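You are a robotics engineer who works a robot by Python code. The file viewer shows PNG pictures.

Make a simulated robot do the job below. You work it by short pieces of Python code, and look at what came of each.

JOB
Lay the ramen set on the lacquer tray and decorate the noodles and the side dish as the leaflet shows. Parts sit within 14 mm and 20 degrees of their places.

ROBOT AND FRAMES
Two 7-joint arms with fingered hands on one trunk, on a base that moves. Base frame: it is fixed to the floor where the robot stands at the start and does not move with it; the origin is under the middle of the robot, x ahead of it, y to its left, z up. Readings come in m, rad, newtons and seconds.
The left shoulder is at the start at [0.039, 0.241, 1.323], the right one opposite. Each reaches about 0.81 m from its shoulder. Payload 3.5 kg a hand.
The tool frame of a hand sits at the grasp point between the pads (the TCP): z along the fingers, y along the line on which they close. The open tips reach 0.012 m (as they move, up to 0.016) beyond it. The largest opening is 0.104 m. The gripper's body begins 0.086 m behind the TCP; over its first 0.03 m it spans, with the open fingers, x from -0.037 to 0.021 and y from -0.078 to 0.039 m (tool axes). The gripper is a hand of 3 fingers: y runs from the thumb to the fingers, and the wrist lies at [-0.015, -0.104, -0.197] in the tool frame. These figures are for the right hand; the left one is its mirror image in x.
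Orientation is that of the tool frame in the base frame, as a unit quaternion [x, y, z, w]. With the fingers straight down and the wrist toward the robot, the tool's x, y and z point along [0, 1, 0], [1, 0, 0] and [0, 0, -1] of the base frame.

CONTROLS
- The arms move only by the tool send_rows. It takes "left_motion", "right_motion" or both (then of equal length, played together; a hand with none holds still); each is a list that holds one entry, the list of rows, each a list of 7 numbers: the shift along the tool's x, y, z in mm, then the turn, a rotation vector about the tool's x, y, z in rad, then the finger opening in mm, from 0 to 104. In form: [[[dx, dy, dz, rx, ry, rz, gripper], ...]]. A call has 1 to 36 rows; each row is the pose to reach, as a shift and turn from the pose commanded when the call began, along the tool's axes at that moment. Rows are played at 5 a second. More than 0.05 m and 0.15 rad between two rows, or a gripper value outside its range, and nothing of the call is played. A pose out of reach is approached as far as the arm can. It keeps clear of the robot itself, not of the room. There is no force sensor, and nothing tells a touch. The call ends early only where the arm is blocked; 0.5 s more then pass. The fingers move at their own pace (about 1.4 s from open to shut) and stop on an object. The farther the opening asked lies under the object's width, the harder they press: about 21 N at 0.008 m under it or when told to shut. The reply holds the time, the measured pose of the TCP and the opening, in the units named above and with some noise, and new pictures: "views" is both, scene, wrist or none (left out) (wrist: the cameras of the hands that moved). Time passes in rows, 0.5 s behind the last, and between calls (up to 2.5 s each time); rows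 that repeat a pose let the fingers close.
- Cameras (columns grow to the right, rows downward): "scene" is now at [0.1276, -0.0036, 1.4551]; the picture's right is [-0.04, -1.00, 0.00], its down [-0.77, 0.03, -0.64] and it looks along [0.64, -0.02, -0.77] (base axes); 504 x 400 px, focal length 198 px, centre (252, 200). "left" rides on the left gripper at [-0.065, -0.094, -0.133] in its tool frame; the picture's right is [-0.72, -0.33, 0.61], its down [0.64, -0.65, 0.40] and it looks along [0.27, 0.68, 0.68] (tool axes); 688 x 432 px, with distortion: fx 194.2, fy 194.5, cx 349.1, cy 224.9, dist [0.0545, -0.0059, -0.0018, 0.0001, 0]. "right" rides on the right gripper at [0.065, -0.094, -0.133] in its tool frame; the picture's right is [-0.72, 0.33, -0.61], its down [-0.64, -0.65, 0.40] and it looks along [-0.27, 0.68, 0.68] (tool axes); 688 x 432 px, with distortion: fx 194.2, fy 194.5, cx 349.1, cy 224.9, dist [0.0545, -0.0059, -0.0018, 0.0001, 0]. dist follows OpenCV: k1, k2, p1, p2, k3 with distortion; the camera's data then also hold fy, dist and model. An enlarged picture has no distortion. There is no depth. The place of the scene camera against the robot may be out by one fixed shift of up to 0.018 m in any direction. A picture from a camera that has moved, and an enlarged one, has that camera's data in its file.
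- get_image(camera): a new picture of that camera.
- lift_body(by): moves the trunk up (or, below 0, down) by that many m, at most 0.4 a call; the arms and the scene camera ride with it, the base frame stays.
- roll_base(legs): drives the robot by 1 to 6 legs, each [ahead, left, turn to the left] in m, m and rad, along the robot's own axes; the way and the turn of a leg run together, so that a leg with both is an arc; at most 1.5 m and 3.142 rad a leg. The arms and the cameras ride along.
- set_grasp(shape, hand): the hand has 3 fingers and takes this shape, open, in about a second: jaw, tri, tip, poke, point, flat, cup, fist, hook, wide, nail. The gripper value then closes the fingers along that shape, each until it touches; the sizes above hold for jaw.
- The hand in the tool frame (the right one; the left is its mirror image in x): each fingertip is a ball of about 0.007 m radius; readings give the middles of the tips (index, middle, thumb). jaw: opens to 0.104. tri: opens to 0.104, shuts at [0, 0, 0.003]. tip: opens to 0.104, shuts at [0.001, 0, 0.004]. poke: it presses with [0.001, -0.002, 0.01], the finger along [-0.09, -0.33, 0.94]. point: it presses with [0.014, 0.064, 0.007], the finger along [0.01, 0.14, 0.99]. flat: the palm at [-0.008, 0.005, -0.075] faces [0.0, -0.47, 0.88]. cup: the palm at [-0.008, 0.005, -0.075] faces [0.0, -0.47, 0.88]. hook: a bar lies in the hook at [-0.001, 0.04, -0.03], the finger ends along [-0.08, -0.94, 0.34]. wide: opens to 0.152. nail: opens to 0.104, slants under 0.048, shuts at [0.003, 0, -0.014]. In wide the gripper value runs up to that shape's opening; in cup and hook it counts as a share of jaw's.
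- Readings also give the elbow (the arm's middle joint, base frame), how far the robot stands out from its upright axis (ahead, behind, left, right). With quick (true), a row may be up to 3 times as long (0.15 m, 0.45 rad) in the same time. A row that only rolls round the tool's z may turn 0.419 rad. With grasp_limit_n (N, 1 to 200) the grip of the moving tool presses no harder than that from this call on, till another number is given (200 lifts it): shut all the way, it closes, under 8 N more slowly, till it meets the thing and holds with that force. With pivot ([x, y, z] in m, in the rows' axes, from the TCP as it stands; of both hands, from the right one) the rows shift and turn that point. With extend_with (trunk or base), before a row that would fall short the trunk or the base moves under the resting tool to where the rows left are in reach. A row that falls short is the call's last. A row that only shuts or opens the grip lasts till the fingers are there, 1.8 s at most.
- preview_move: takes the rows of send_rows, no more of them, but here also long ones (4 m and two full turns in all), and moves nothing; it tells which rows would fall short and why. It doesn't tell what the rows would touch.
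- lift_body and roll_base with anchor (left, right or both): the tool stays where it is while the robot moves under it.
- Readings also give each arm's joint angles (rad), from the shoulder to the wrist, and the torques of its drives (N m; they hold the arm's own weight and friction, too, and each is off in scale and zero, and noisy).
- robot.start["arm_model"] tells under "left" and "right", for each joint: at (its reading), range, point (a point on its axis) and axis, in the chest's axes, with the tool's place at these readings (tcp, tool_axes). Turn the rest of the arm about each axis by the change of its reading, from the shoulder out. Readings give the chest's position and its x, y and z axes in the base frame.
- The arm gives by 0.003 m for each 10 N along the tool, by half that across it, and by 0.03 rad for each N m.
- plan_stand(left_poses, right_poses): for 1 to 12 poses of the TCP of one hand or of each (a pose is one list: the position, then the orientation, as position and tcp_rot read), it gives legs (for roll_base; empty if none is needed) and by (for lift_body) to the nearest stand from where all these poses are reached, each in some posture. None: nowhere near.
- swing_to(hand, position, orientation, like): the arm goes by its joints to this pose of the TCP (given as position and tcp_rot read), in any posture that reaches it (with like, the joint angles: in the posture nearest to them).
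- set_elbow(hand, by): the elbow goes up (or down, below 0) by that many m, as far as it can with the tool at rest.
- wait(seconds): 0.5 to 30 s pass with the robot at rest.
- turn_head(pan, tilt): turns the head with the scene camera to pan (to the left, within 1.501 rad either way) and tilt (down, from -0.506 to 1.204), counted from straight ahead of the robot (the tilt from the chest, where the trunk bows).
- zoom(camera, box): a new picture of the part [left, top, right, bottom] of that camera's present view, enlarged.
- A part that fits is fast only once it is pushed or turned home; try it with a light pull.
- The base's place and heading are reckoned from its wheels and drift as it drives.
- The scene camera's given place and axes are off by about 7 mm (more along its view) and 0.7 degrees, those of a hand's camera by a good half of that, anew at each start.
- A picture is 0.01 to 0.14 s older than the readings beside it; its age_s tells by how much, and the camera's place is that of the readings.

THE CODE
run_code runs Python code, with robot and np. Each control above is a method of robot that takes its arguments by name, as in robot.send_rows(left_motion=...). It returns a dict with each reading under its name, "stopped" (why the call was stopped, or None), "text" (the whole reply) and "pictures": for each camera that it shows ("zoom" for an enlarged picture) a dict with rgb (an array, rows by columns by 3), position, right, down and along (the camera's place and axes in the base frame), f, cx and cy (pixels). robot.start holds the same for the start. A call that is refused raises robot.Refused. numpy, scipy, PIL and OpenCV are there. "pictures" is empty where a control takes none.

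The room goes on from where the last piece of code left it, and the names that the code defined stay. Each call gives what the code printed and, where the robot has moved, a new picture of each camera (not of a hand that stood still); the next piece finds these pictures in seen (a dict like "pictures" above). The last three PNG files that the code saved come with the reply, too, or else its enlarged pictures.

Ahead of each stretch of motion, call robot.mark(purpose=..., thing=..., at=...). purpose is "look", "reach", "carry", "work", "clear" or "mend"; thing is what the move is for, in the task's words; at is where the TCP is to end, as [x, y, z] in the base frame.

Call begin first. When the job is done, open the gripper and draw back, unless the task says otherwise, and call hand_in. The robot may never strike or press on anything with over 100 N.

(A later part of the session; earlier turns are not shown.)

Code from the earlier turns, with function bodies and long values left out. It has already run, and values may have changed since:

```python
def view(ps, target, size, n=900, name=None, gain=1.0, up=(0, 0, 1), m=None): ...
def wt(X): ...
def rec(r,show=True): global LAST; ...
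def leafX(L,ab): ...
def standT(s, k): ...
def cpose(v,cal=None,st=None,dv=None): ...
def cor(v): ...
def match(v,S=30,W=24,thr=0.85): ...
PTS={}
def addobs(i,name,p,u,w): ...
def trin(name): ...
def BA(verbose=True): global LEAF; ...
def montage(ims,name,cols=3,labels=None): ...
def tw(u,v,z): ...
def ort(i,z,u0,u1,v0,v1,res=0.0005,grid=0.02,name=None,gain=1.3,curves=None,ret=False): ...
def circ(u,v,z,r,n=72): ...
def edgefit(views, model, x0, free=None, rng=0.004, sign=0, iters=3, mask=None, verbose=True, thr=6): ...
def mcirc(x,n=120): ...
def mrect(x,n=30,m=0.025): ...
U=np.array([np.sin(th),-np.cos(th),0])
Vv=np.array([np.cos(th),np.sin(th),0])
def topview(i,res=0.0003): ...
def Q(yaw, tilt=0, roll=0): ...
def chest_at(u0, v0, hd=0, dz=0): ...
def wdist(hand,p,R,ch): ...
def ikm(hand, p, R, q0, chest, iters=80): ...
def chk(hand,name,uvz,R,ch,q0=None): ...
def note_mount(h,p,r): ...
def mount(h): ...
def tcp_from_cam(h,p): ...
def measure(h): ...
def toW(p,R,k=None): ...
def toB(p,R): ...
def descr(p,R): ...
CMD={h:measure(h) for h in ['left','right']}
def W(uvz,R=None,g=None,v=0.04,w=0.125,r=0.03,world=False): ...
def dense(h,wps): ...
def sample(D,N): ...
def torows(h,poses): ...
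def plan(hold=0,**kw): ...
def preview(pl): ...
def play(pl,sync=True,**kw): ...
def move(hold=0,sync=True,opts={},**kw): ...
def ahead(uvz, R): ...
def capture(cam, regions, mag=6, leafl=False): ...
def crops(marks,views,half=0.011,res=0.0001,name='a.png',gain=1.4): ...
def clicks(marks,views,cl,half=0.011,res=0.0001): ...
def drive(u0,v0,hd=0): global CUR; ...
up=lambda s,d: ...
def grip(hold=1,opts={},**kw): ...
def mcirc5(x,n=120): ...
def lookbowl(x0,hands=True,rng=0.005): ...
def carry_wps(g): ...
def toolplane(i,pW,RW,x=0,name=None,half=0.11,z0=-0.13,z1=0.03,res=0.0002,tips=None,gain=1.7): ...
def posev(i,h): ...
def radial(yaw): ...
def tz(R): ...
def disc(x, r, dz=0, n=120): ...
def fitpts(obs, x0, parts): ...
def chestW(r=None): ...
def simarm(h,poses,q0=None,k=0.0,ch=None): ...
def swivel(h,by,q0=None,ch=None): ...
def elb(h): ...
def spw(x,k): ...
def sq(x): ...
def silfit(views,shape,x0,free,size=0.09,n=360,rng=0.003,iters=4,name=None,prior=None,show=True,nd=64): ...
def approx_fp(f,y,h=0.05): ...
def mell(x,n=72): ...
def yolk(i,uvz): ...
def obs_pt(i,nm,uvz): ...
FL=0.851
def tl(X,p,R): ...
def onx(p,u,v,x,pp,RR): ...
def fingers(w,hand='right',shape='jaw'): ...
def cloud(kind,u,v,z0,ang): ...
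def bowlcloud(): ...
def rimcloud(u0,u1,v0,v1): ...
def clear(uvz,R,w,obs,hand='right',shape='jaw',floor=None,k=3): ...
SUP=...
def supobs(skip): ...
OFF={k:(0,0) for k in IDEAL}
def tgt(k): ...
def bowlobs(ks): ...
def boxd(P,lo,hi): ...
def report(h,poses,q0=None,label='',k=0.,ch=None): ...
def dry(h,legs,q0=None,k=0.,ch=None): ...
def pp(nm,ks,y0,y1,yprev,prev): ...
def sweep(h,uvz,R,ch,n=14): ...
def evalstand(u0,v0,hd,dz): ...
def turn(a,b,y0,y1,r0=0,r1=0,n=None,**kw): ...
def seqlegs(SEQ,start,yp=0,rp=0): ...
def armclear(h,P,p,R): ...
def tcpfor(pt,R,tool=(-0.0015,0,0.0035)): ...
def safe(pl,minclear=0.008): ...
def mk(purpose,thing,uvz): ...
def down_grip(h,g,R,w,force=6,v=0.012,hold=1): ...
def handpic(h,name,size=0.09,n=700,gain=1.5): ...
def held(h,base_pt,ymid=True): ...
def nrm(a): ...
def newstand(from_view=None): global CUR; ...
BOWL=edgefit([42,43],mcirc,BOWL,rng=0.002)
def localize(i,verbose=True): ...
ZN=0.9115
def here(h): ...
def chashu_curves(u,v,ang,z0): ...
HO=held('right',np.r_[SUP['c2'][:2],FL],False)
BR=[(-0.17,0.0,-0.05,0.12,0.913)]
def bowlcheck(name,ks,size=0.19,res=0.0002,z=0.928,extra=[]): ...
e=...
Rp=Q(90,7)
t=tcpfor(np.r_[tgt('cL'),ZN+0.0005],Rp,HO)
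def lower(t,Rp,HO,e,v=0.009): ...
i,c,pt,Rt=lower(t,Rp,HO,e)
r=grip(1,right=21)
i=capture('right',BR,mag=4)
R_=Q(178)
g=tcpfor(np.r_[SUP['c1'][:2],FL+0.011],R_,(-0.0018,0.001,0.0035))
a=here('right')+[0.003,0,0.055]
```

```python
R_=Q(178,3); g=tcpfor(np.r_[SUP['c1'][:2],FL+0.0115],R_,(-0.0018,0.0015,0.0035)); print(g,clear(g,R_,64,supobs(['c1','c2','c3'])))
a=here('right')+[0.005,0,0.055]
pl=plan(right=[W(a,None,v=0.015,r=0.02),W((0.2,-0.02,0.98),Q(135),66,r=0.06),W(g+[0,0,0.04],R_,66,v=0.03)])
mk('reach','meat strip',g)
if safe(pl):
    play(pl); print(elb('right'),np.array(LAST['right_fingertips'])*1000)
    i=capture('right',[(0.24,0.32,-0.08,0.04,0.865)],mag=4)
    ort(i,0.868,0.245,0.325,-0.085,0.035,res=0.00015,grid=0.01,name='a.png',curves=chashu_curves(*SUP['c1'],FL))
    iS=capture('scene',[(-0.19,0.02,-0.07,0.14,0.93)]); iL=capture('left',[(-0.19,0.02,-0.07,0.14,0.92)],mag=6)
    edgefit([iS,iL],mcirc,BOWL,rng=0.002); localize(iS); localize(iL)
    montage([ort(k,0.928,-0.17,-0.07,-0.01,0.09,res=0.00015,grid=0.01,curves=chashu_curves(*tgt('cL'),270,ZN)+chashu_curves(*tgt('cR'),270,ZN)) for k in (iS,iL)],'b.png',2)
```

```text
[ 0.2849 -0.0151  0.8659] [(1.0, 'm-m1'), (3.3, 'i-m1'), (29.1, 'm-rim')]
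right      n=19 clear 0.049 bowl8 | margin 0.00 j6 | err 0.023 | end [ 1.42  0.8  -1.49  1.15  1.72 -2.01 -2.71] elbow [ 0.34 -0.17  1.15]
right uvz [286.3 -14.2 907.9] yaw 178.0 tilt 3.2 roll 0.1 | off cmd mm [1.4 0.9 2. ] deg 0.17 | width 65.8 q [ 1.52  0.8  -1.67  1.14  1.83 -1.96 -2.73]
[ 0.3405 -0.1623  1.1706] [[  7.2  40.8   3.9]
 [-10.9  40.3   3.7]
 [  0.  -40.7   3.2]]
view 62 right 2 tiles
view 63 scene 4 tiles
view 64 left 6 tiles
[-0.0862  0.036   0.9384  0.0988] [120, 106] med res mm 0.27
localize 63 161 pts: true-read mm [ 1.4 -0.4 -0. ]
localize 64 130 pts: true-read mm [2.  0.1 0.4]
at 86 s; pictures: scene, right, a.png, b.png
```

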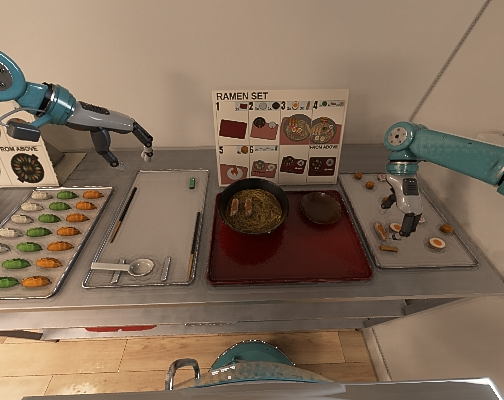

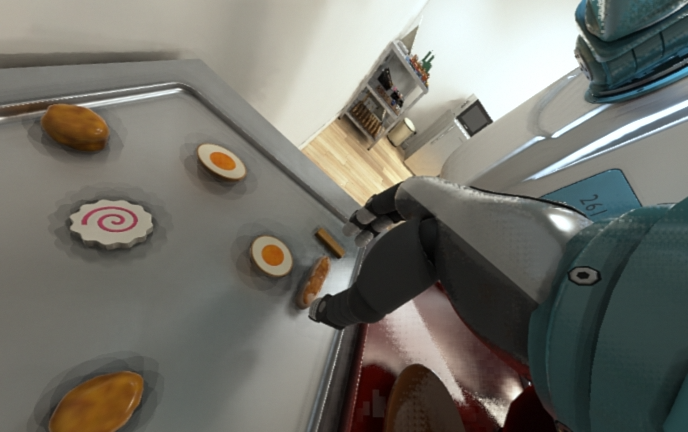

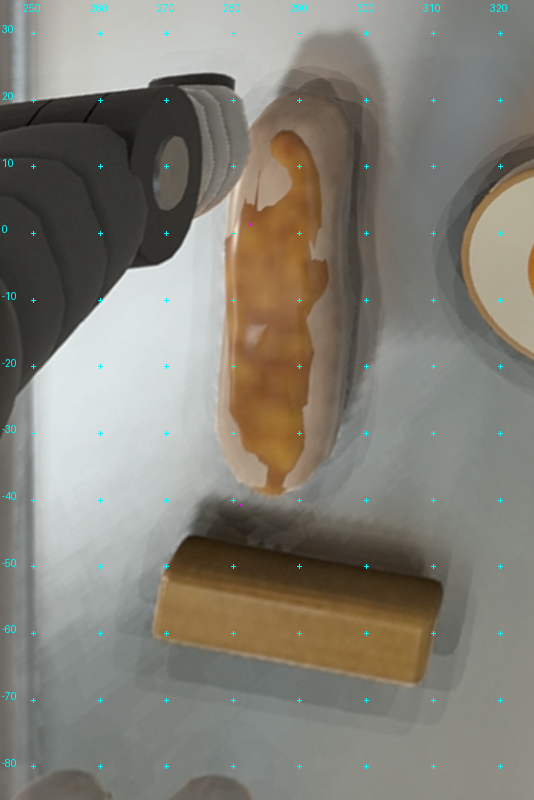

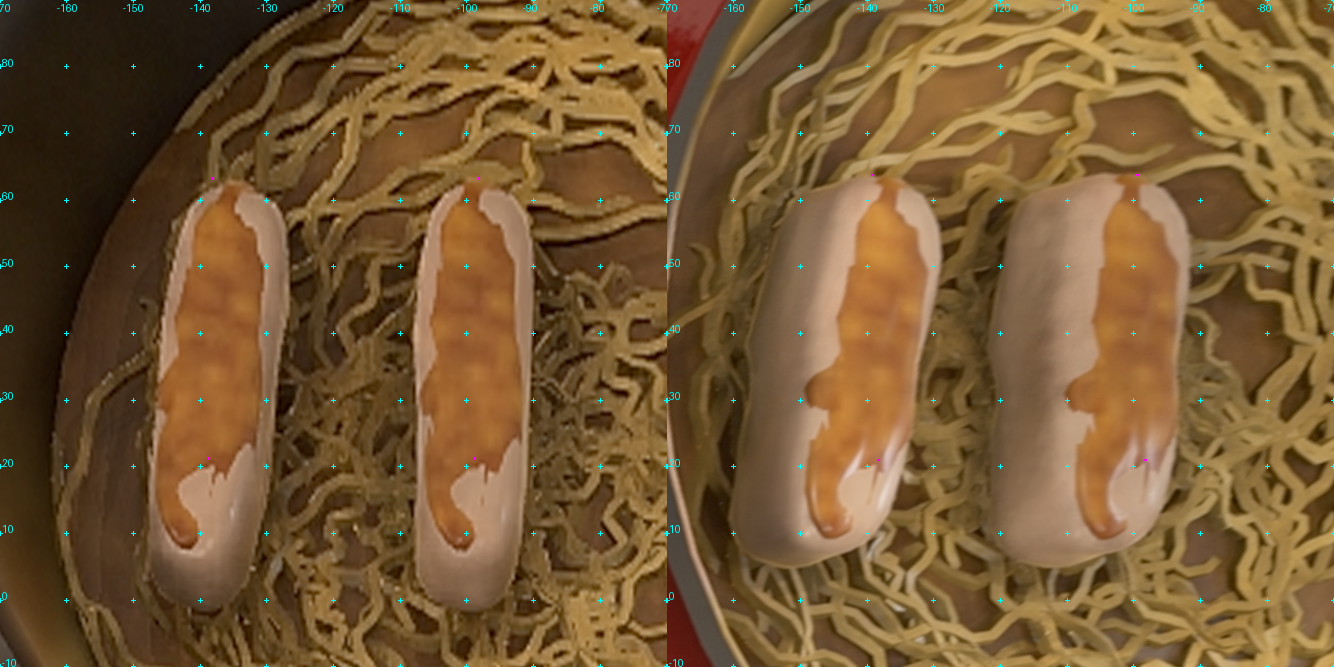

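```python
EB=np.array([0.0017,0,0])
i=capture('right',[(0.27,0.45,-0.08,0.05,0.865)],mag=4)
for nm in ['e1','e2']:
    y=yolk(i,wt(PTS[nm])); print(nm,y,wt(PTS[nm])); obs_pt(i,nm,y[0])
MK={n:tuple(wt(PTS[n])) for n in ['n1','c1n','c1h']}; crops(MK,[i,58,24],half=0.011,res=0.00007)
```

```text
view 65 right 8 tiles
e1 (array([ 0.3345, -0.0059,  0.868 ]), np.float64(299.17)) [ 0.3333 -0.0086  0.868 ]
e2 (array([ 0.4208, -0.057 ,  0.8681]), np.float64(297.12)) [ 0.4191 -0.0596  0.8681]
at 86 s; pictures: a.png
```

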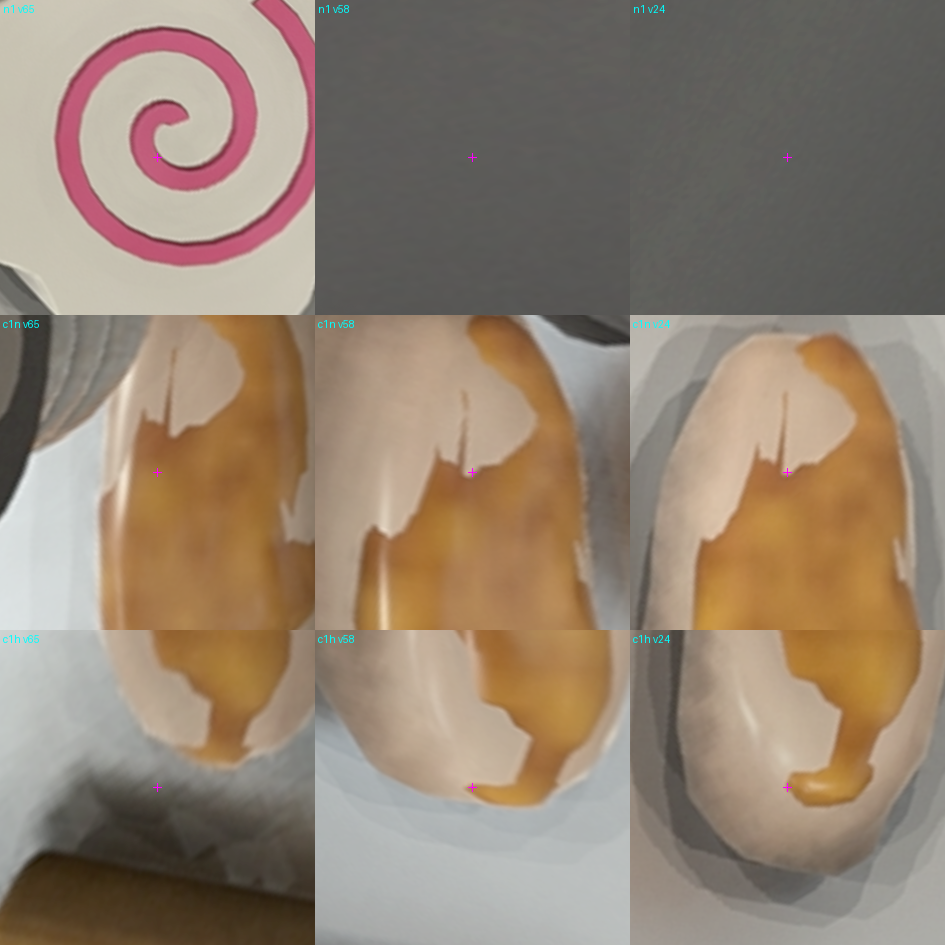

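```python
clicks(MK,[i,58,24],[(188,117),(174,437),(470,476),(785,475)],half=0.011,res=0.00007)
c1=np.array(SUP['c1'][:2])+[0,-0.0004]+[0.001,0.002]
g=tcpfor(np.r_[c1,FL+0.011],R_,(-0.0018,0.0012,0.0035))
r=move(sync=False,right=[W(g,R_,64,v=0.01)]); print(g)
i=handpic('right','a.png',0.12)
iS=capture('scene',[(0.24,0.32,-0.08,0.04,0.865)]); view(cor(iS),tw(*g),0.12,700,'b.png',1.5);
```

```text
right uvz [286.6 -13.7 867.5] yaw 177.9 tilt 2.6 roll -0.0 | off cmd mm [0.8 0.1 2.1] deg 0.42 | width 64.1 q [ 1.44  0.76 -1.67  1.07  1.78 -1.89 -2.78]
[ 0.2858 -0.0138  0.8654]
view 66 right 6 tiles
view 67 scene 1 tiles
at 88 s; pictures: scene, right, a.png, b.png
```

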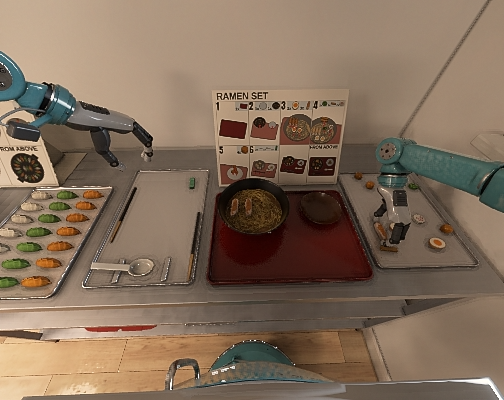

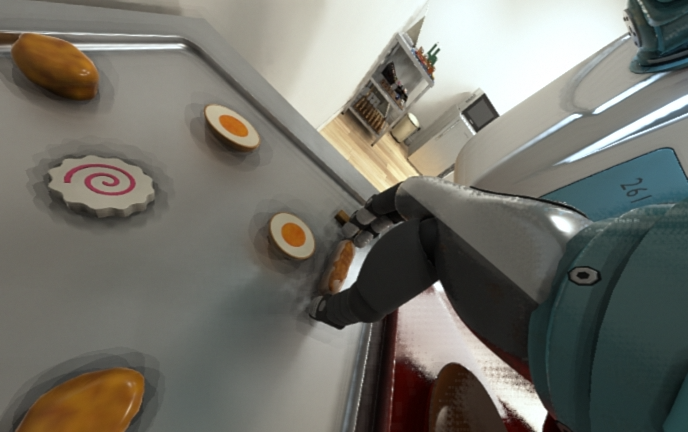

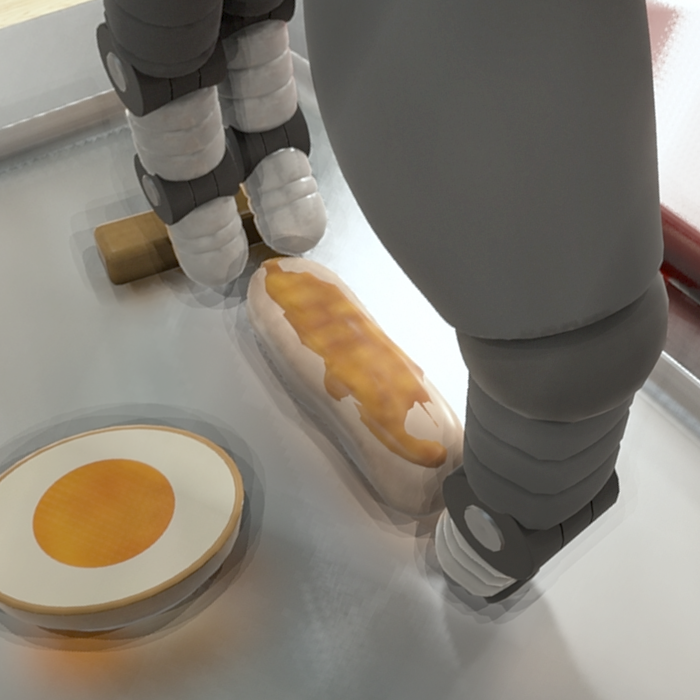

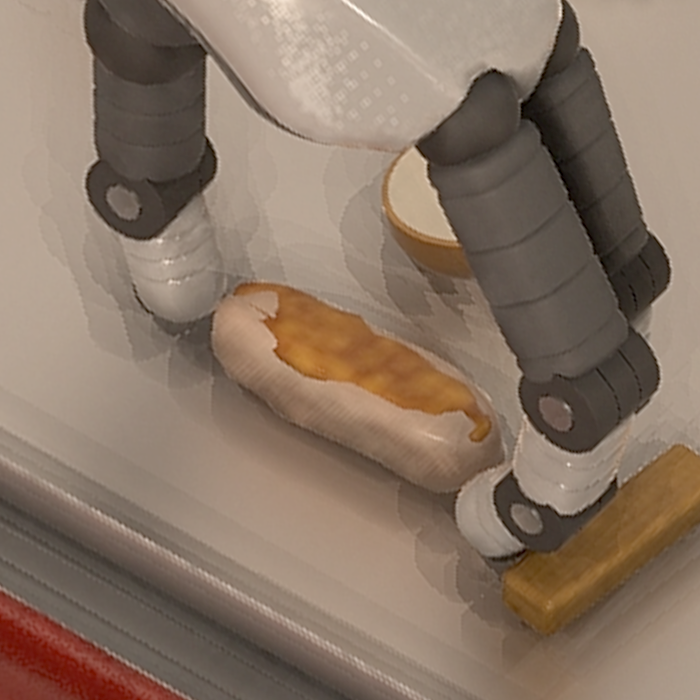

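```python
p0,R0=toW(*CMD['right'])
play({'right':[(p0+[0,0,-0.0022],R0,60.),(p0+[0,0,-0.0022],R0,60.)]},sync=False)
r=grip(1,opts=dict(grasp_limit_n=6),right=0); print(np.array(r['right_fingertips'])*1000)
HO=held('right',np.r_[c1,FL],False)
mk('carry','meat strip',np.r_[tgt('cM'),0.926])
r=move(sync=False,right=[W(here('right')+[0,0,0.03],None,v=0.012)]); print(np.array(r['right_fingertips'])*1000)
i=handpic('right','a.png',0.12)
iS=capture('scene',[(0.24,0.32,-0.08,0.04,0.895)]); view(cor(iS),tw(*g)+[0,0,0.025],0.12,700,'b.png',1.5);
```

```text
right uvz [285.6 -13.3 866.4] yaw 177.8 tilt 2.0 roll 0.1 | off cmd mm [-0.2  0.4  3.2] deg 1.01 | width 59.3 q [ 1.44  0.76 -1.67  1.08  1.78 -1.88 -2.77]
right uvz [284.2 -13.1 866.5] yaw 177.8 tilt 2.1 roll -0.0 | off cmd mm [-1.6  0.7  3.2] deg 0.94 | width 50.7 q [ 1.44  0.76 -1.67  1.08  1.78 -1.88 -2.77]
[[  6.3  30.    4.3]
 [-11.3  30.4   4.6]
 [  0.1 -36.9   3.5]]
held at [-0.1  1.4 15.5]
right uvz [285.2 -15.2 894. ] yaw 177.9 tilt 2.9 roll -0.0 | off cmd mm [-0.7 -1.4  0.8] deg 0.14 | width 49.7 q [ 1.48  0.79 -1.65  1.13  1.8  -1.94 -2.74]
[[  5.8  28.4   4.3]
 [-11.3  30.4   4.6]
 [  0.6 -36.4   3.2]]
view 68 right 6 tiles
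view 69 scene 1 tiles
at 91 s; pictures: scene, right, a.png, b.png
```

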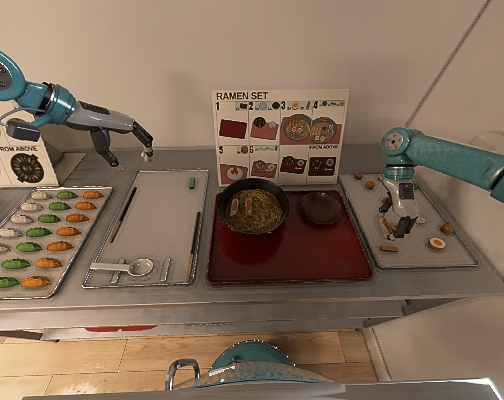

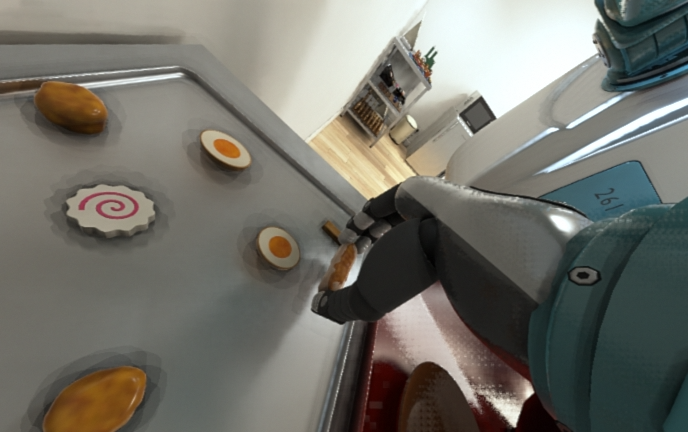

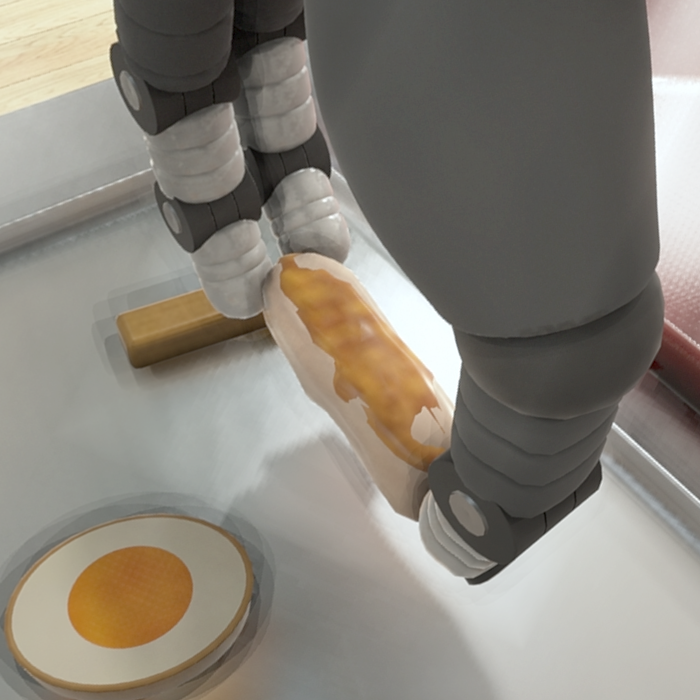

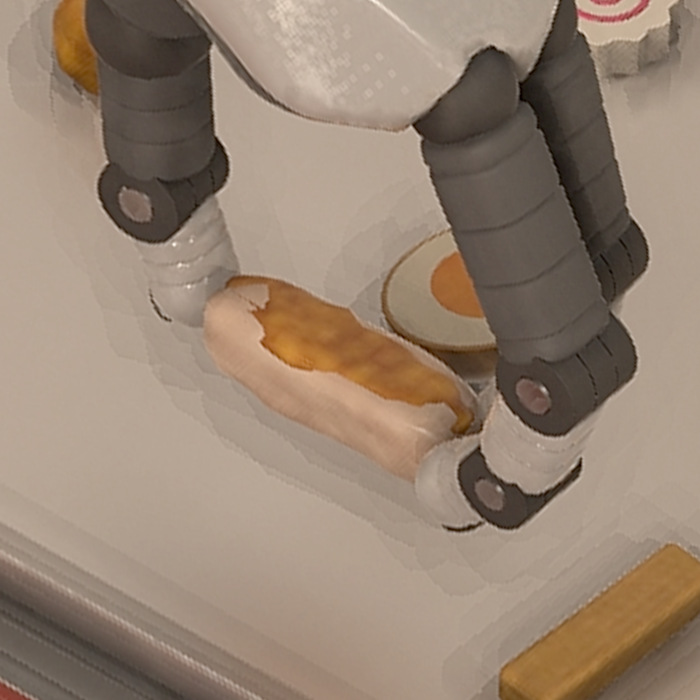

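```python
p_,R__=toW(*measure('right')); c=wt(p_+R__.apply(HO))
montage([ort(k,c[2]+0.017,c[0]-.025,c[0]+.025,c[1]-.045,c[1]+.045,res=0.00012,grid=0.01,curves=chashu_curves(c[0],c[1],88,c[2])) for k in (i,iS)],'a.png',2); print(c)
OFF['cL']=(3.8,-0.8); OFF['cR']=(2.6,-0.8); OFF['cM']=(3.2,0)
Rp=Q(-1,2); t=tcpfor(np.r_[tgt('cM'),ZN+0.0005],Rp,HO)-EB
pl=plan(right=[W(here('right')+[-0.02,0,0.06],Q(170,3),v=0.03,r=0.04)]+[W((0.1,0.01,0.99),Q(85,2),r=0.08),W(t+[0,0,0.04],Rp)])
if safe(pl):
    play(pl); print(np.array(LAST['right_fingertips'])*1000)
    i=capture('right',BR,mag=4); e=localize(i); iL=capture('left',[(-0.16,-0.08,-0.01,0.09,0.96),BR[0]],mag=6); localize(iL)
    p_,R__=toW(*measure('right')); c=wt(p_+R__.apply(HO))+e; print(c)
    montage([ort(k,c[2]+0.017,c[0]-.03,c[0]+.03,c[1]-.045,c[1]+.045,res=0.00012,grid=0.01,curves=chashu_curves(c[0],c[1],269,c[2])) for k in (i,iL)],'b.png',2)
```

```text
[ 0.2849 -0.0174  0.8786]
right      n=27 clear 0.086 bowl8 | margin 0.01 j6 | err 0.000 | end [ 1.58  0.18 -1.62  1.79  0.77 -1.58  1.65] elbow [ 0.17 -0.09  1.18]
right uvz [-122.    35.9  969.2] yaw -1.1 tilt 2.3 roll 0.1 | off cmd mm [-1.5 -1.   1.7] deg 0.35 | width 49.1 q [ 1.66  0.17 -1.7   1.8   0.82 -1.52  1.72]
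[[  4.9  29.2   4. ]
 [-11.3  30.4   4.6]
 [  0.6 -36.4   3.2]]
view 70 right 6 tiles
localize 70 94 pts: true-read mm [ 2.1 -0.6 -0.9]
view 71 left 4 tiles
localize 71 73 pts: true-read mm [1.8 0.3 0.2]
[-0.1197  0.0373  0.9528]
at 97 s; pictures: scene, right, a.png, b.png
```

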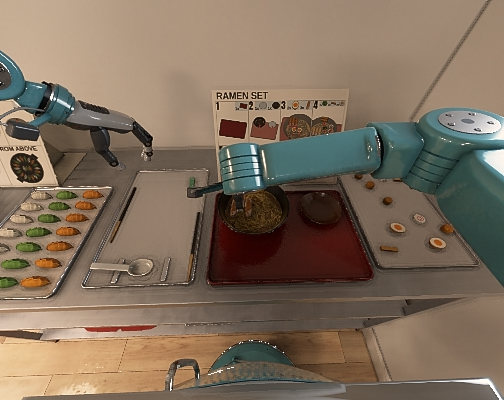

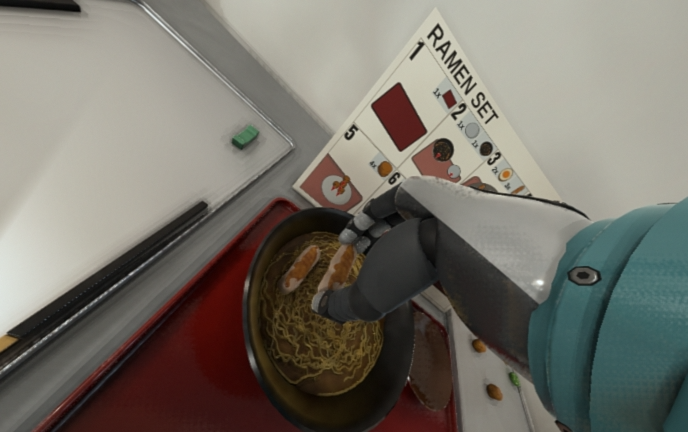

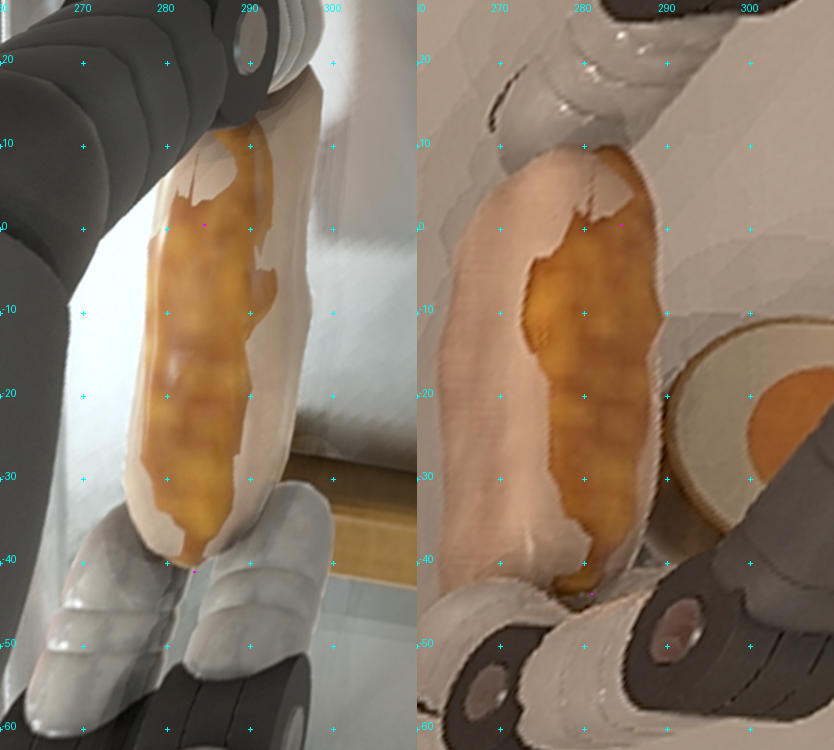

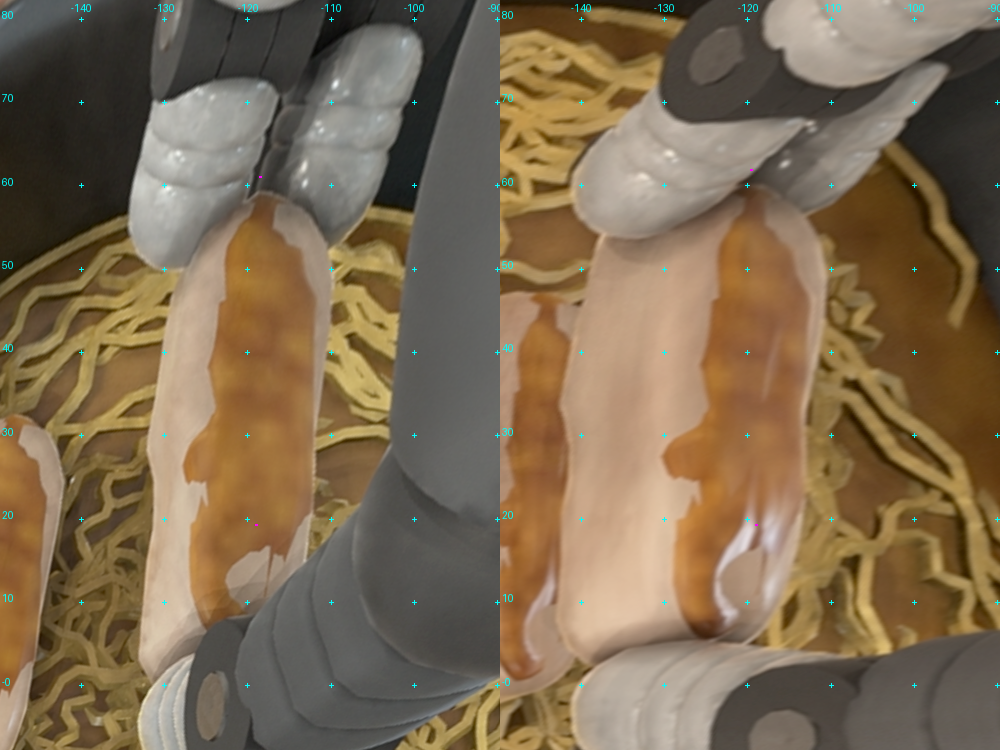

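```python
HO=HO+R__.inv().apply(0.0013*U-0.0026*Vv); print(HO)
Rp=Q(-2,2); t=tcpfor(np.r_[tgt('cM'),ZN-0.0003],Rp,HO)
def lower(t,Rp,HO,e,v=0.009):
    r=move(sync=False,right=[W(t-EB-(e-EB)*[.7,.7,.5],Rp,v=v)])
    i=capture('right',BR,mag=4); e=localize(i); p_,R__=toW(*measure('right')); c=wt(p_+R__.apply(HO))+e
    print('tcp',((wt(p_)+e-t)*1000).round(1),'piece base at',(c*1000).round(1),'tips',(np.array(r['right_fingertips'])[:,1]*1000)); return i,c,wt(p_)+e,R__
i,c,pt,Rt=lower(t,Rp,HO,e); print(tgt('cM'),clear(pt,Rt,62,bowlobs(['cR','cL']),k=5))
iL=capture('left',BR,mag=6); localize(iL)
cv_=chashu_curves(*tgt('cL'),265,ZN)+chashu_curves(*tgt('cR'),270,ZN)+chashu_curves(*tgt('cM'),268,ZN)
montage([ort(k,0.928,-0.16,-0.08,-0.01,0.09,res=0.00014,grid=0.01,curves=cv_) for k in (i,iL)],'a.png',2)
```

```text
[-0.0015 -0.0011  0.0154]
right uvz [-123.    39.1  925.7] yaw -1.6 tilt 2.1 roll 0.0 | off cmd mm [-0.9 -0.8 -1.4] deg 0.43 | width 48.3 q [ 1.59  0.15 -1.77  1.74  0.75 -1.47  1.75]
view 72 right 6 tiles
localize 72 67 pts: true-read mm [ 2.6 -0.3  1. ]
tcp [-0.3 -0.7 -0. ] piece base at [-119.    38.2  911.2] tips [ 29.7  30.4 -36. ]
[-0.1186  0.0388] [(5.0, 'm-cR'), (7.4, 'i-cL'), (8.5, 't-cL'), (13.2, 't-cR'), (17.8, 'i-cR')]
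view 73 left 4 tiles
localize 73 58 pts: true-read mm [ 1.7 -0.1  0. ]
at 99 s; pictures: scene, right, a.png
```

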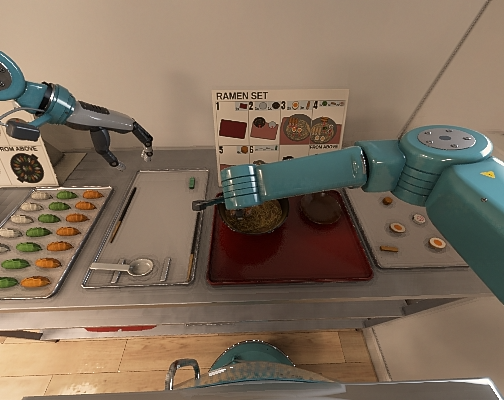

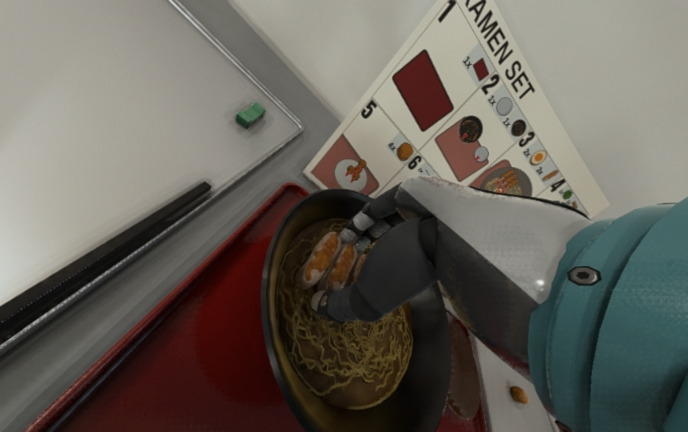

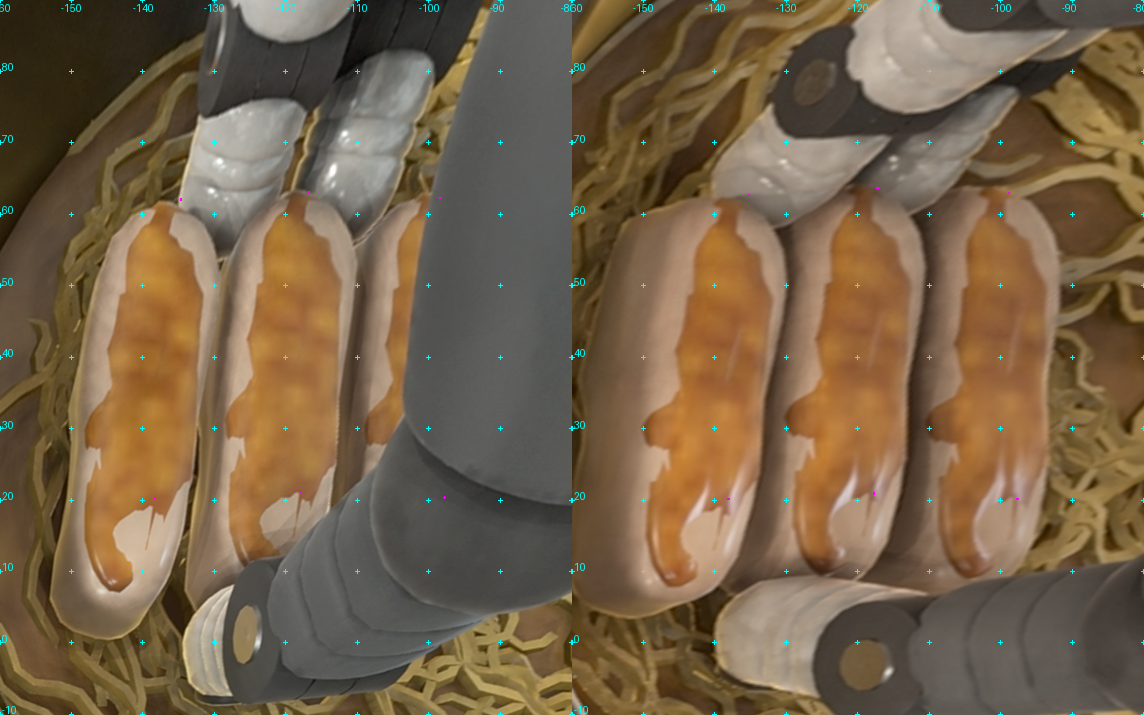

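```python
mk('clear','meat strip',t+[0,0,0.05])
r=grip(1,right=63); CMD['right']=measure('right')
SUP['e2']=tuple(np.r_[wt(PTS['e2'])[:2],-0.6]); SUP['e1']=tuple(np.r_[wt(PTS['e1'])[:2],-16.7]); ZE=0.868
R_=Q(-0.6,0,-8); g=tcpfor(np.r_[SUP['e2'][:2],ZE-0.002],R_)
a=here('right')+[0,0,0.055]
pl=plan(right=[W(a,None,v=0.015,r=0.02),W((0.2,0.02,0.98),Q(0,0,-6),46,r=0.08),W(g+[-0.01,0.005,0.07],R_,46,r=0.03),W(g+[0,0,0.035],R_,46,v=0.025)])
mk('reach','egg half',g)
def bowlshot(name='b.png',curves=None,z=0.928):
    iS=capture('scene',[(-0.19,0.02,-0.07,0.14,0.93)]); iL=capture('left',[(-0.19,0.02,-0.07,0.14,0.92)],mag=6); localize(iS); localize(iL)
    montage([ort(k,z,-0.17,0.0,-0.05,0.12,res=0.00022,grid=0.01,curves=curves) for k in (iS,iL)],name,2); return iS,iL
if safe(pl):
    play(pl); print(elb('right'))
    i=capture('right',[(0.39,0.45,-0.09,-0.03,0.865)],mag=4); print(yolk(i,wt(PTS['e2'])),SUP['e2'])
    ort(i,ZE,0.38,0.46,-0.10,-0.02,res=0.00015,grid=0.01,name='a.png',curves=[mell([*SUP['e2'][:2],ZE,.0195,.015,0])[0]])
    bowlshot(curves=cv_)
```

```text
right uvz [-122.7   38.7  925. ] yaw -1.6 tilt 1.9 roll 0.0 | off cmd mm [-0.6 -1.2 -2.1] deg 0.40 | width 67.8 q [ 1.59  0.15 -1.77  1.74  0.75 -1.47  1.74]
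right      n=20 clear 0.044 sill5 | margin 0.27 j4 | err 0.000 | end [ 1.68  1.77 -1.96  2.02  0.93 -0.67  0.53] elbow [ 0.45 -0.42  1.2 ]
right uvz [416.7 -62.1 905.6] yaw -0.7 tilt -0.4 roll -8.0 | off cmd mm [-0.5 -2.5  1.3] deg 0.45 | width 45.6 q [ 1.59  1.77 -1.85  2.02  0.96 -0.67  0.52]
[ 0.4495 -0.4198  1.2029]
view 74 right 1 tiles
(array([ 0.4186, -0.0599,  0.8681]), np.float64(293.65000000000003)) (np.float64(0.4191342350146206), np.float64(-0.0596359342711661), np.float64(-0.6))
view 75 scene 4 tiles
view 76 left 6 tiles
localize 75 146 pts: true-read mm [ 1.3 -0.1 -0. ]
localize 76 127 pts: true-read mm [2.1 0.4 0.3]
at 105 s; pictures: scene, right, a.png, b.png
```

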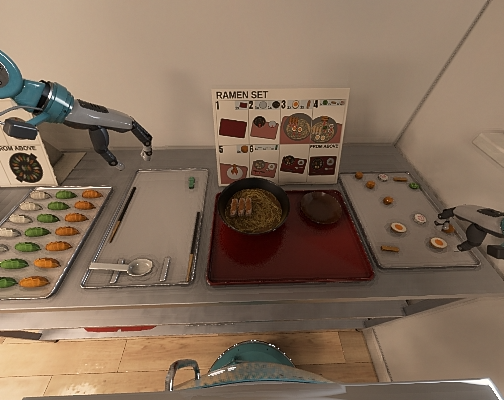

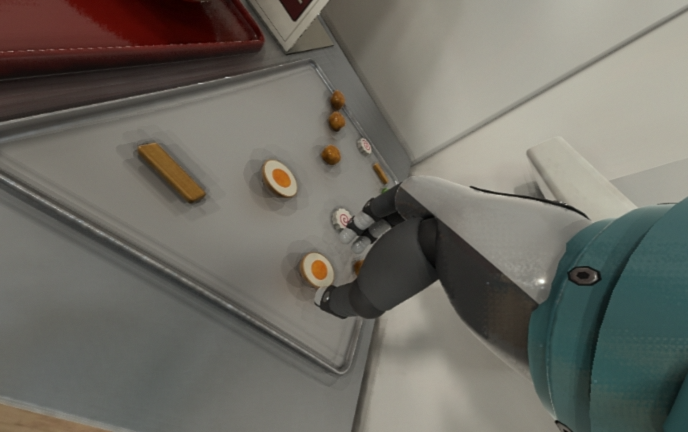

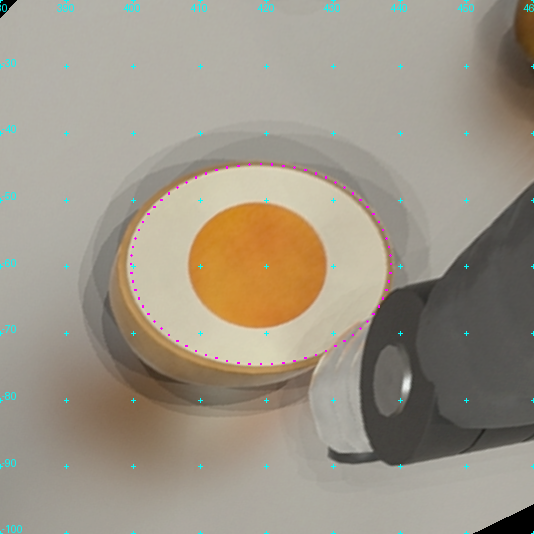

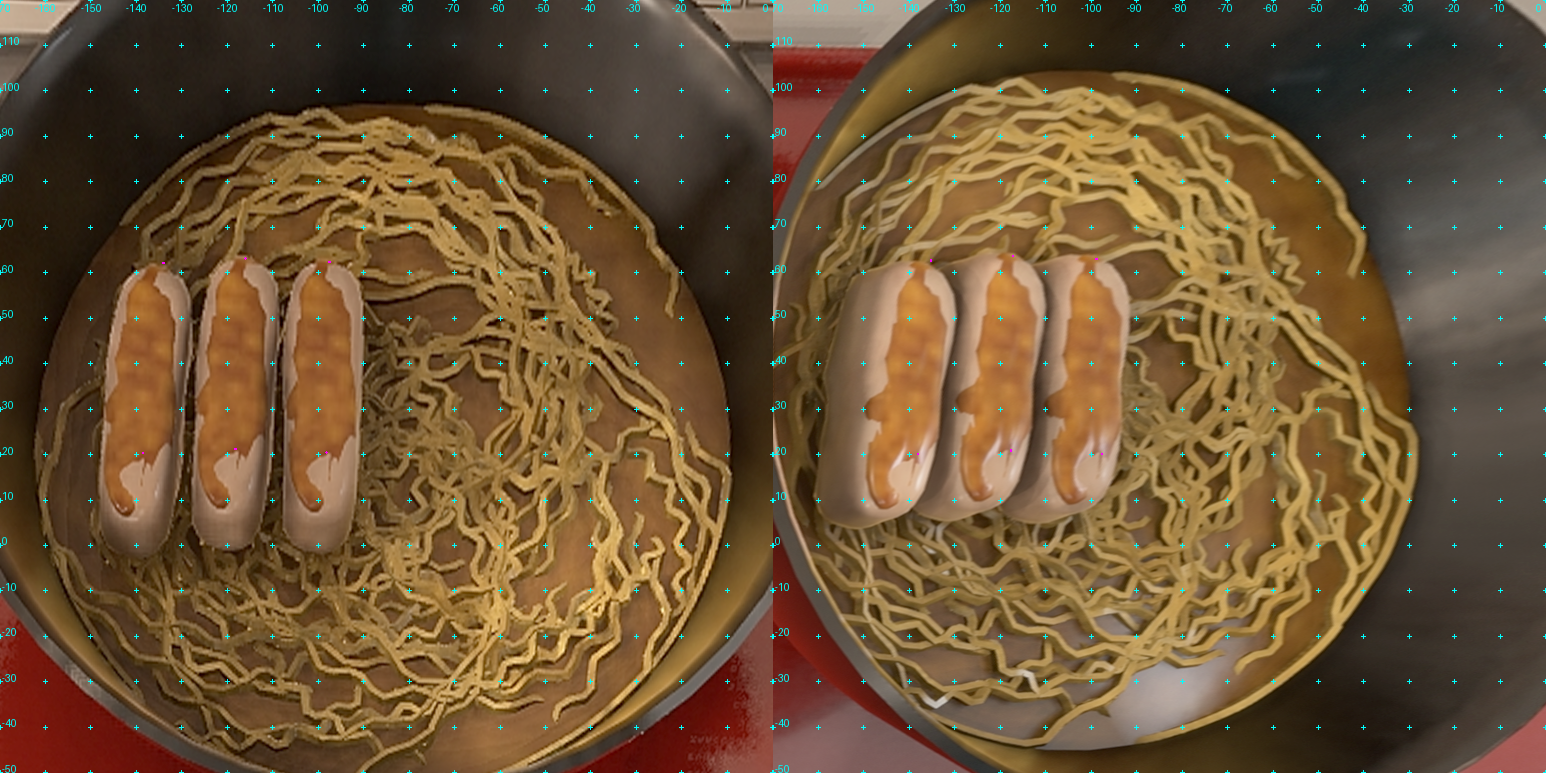

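```python
OFF.update(cL=(3,-1.2),cM=(3,-0.3),cR=(2.6,-0.8),eL=(-0.5,0.5),eR=(1.5,2))
for y in [-15,-25,-35,-45]:
    w=2*np.hypot(20*np.cos(np.radians(y)),15.4*np.sin(np.radians(y)))+6
    print(y,round(w),clear(np.r_[tgt('eR'),ZN+.0195],Q(y),w,bowlobs(['cR','cL','cM','eL']),k=3))
g=tcpfor(np.r_[SUP['e2'][0]-.0004,SUP['e2'][1],ZE-0.0025],R_)
r=down_grip('right',g,R_,42,force=5)
i=capture('right',[(0.39,0.45,-0.09,-0.03,0.865)],mag=4); y=yolk(i,wt(PTS['e2'])); print(y)
HO=held('right',np.r_[y[0][:2],FL],False)
Rp=Q(90,0,-8); t=tcpfor(np.r_[tgt('eL'),ZN],Rp,HO)-EB
mk('carry','egg half',t)
r=move(sync=False,right=[W(here('right')+[0,0,0.025],None,v=0.012)]); print(np.array(r['right_fingertips'])*1000)
handpic('right','a.png',0.08);
```

```text
-15 45 [(0.3, 't-wall'), (17.1, 't-eL'), (22.7, 'i-cR')]
-25 45 [(3.0, 't-wall'), (12.0, 't-eL'), (27.2, 'm-wall')]
-35 43 [(6.4, 't-wall'), (6.9, 't-eL'), (22.5, 'm-wall')]
-45 42 [(1.8, 't-eL'), (10.6, 't-wall'), (18.3, 'm-wall')]
right uvz [417.3 -58.3 869.3] yaw -0.8 tilt 0.1 roll -8.0 | off cmd mm [0.5 1.4 0.5] deg 0.21 | width 42.0 q [ 1.54  1.71 -1.94  1.96  0.8  -0.56  0.68]
right uvz [417.6 -58.4 869.5] yaw -0.8 tilt 0.1 roll -8.1 | off cmd mm [0.8 1.2 0.8] deg 0.25 | width 25.4 q [ 1.54  1.71 -1.94  1.96  0.8  -0.56  0.68]
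[[  5.6  19.7   3.3]
 [-10.7  19.4   3.7]
 [ -0.2 -20.7   3.2]]
view 77 right 2 tiles
(array([ 0.4205, -0.0574,  0.8681]), np.float64(290.04))
held at [-0.2  1.  18.8]
right uvz [418.5 -58.7 894.1] yaw -0.8 tilt 0.1 roll -8.1 | off cmd mm [1.7 0.9 0.3] deg 0.26 | width 24.9 q [ 1.55  1.75 -1.86  2.    0.9  -0.63  0.58]
[[  5.6  19.7   3.3]
 [-10.7  19.4   3.7]
 [  0.3 -21.7   2.9]]
view 78 right 2 tiles
at 109 s; pictures: scene, right, a.png
```

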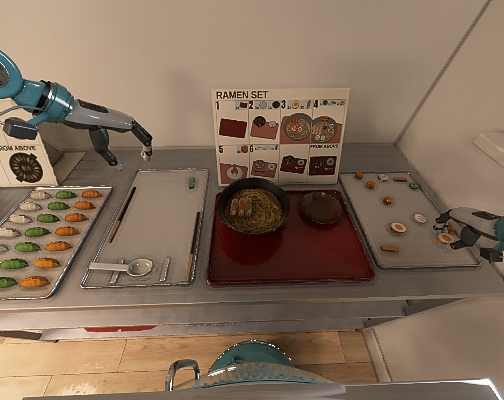

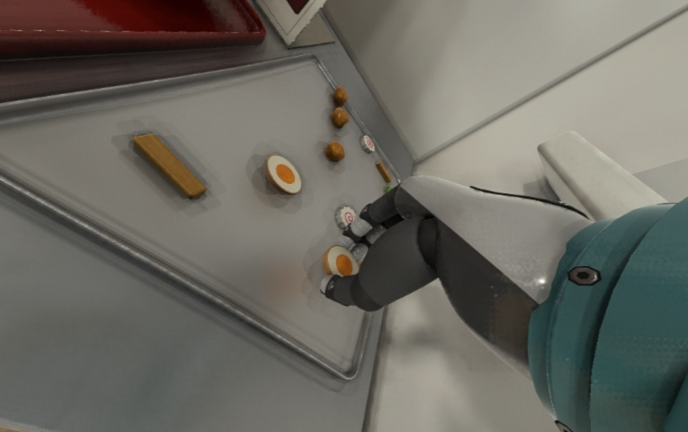

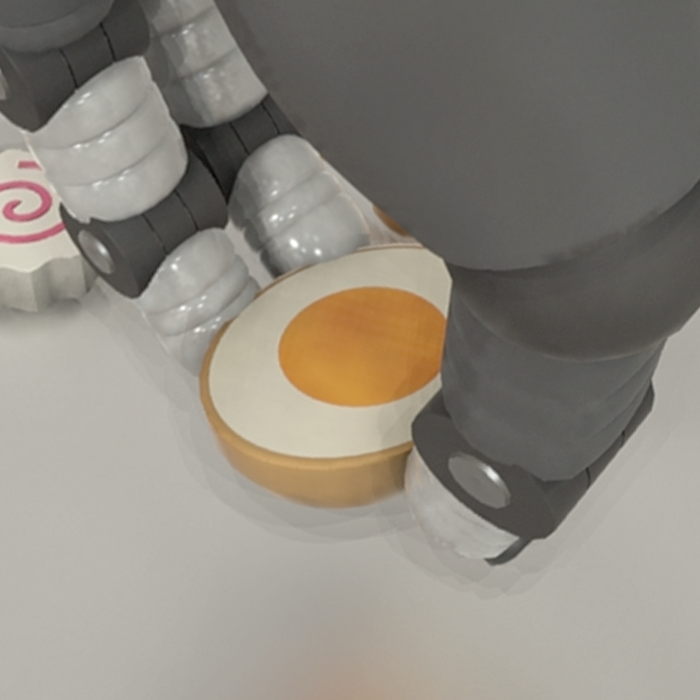

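```python
pl=plan(right=[W(here('right')+[-0.03,0.005,0.06],Q(5,0,-8),v=0.03,r=0.04),W((0.08,-0.015,0.99),Q(60,0,-8),r=0.08),W(t+[0,0,0.035],Rp)])
def eggfit(vs,c,ang):
    return edgefit(vs,lambda x:mell([x[0],x[1],x[2],.0195,.015,x[3]]),[c[0],c[1],c[2]+0.017,np.radians(ang)],rng=0.003,sign=-1,iters=4)
def hoverlook(HO):
    i=capture('right',BR,mag=4); e=localize(i); p_,R__=toW(*measure('right')); c=wt(p_+R__.apply(HO))+e
    reg=[(c[0]-.04,c[0]+.04,c[1]-.04,c[1]+.04,c[2]+.01),BR[0]]
    iL=capture('left',reg,mag=6); localize(iL); iS=capture('scene',reg); localize(iS); print('tips',np.array(LAST['right_fingertips'])[:,1]*1000,'predicted base',c)
    return [i,iL,iS],e,c,R__
if safe(pl):
    play(pl); vs,e,c,R__=hoverlook(HO); x=eggfit(vs,c,90); print(np.degrees(x[3]))
    montage([ort(k,x[2],c[0]-.035,c[0]+.035,c[1]-.035,c[1]+.035,res=0.00014,grid=0.01,curves=[mell([*x[:3],.0195,.015,x[3]])[0]]) for k in vs],'a.png',3)
```

```text
right      n=16 clear 0.048 sill5 | margin 0.22 j4 | err 0.000 | end [ 1.62  0.5  -1.64  1.87  1.49 -0.83 -0.24] elbow [ 0.27 -0.11  1.19]
right uvz [-105.3  -16.2  966.3] yaw 89.8 tilt -0.2 roll -8.5 | off cmd mm [-0.7  2.2  1.3] deg 0.56 | width 24.8 q [ 1.63  0.51 -1.65  1.88  1.48 -0.83 -0.23]
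view 79 right 6 tiles
localize 79 136 pts: true-read mm [ 0.8 -1.4 -0.2]
view 80 left 4 tiles
localize 80 96 pts: true-read mm [1.9 0.4 0.2]
view 81 scene 1 tiles
localize 81 81 pts: true-read mm [ 0.9 -0.2 -0. ]
tips [ 19.7  19.4 -21.7] predicted base [-0.1055 -0.0146  0.9477]
[-0.1041 -0.0157  0.9661  1.5368] [58, 24, 72] med res mm 0.27
88.05075426220576
at 112 s; pictures: scene, right, a.png
```

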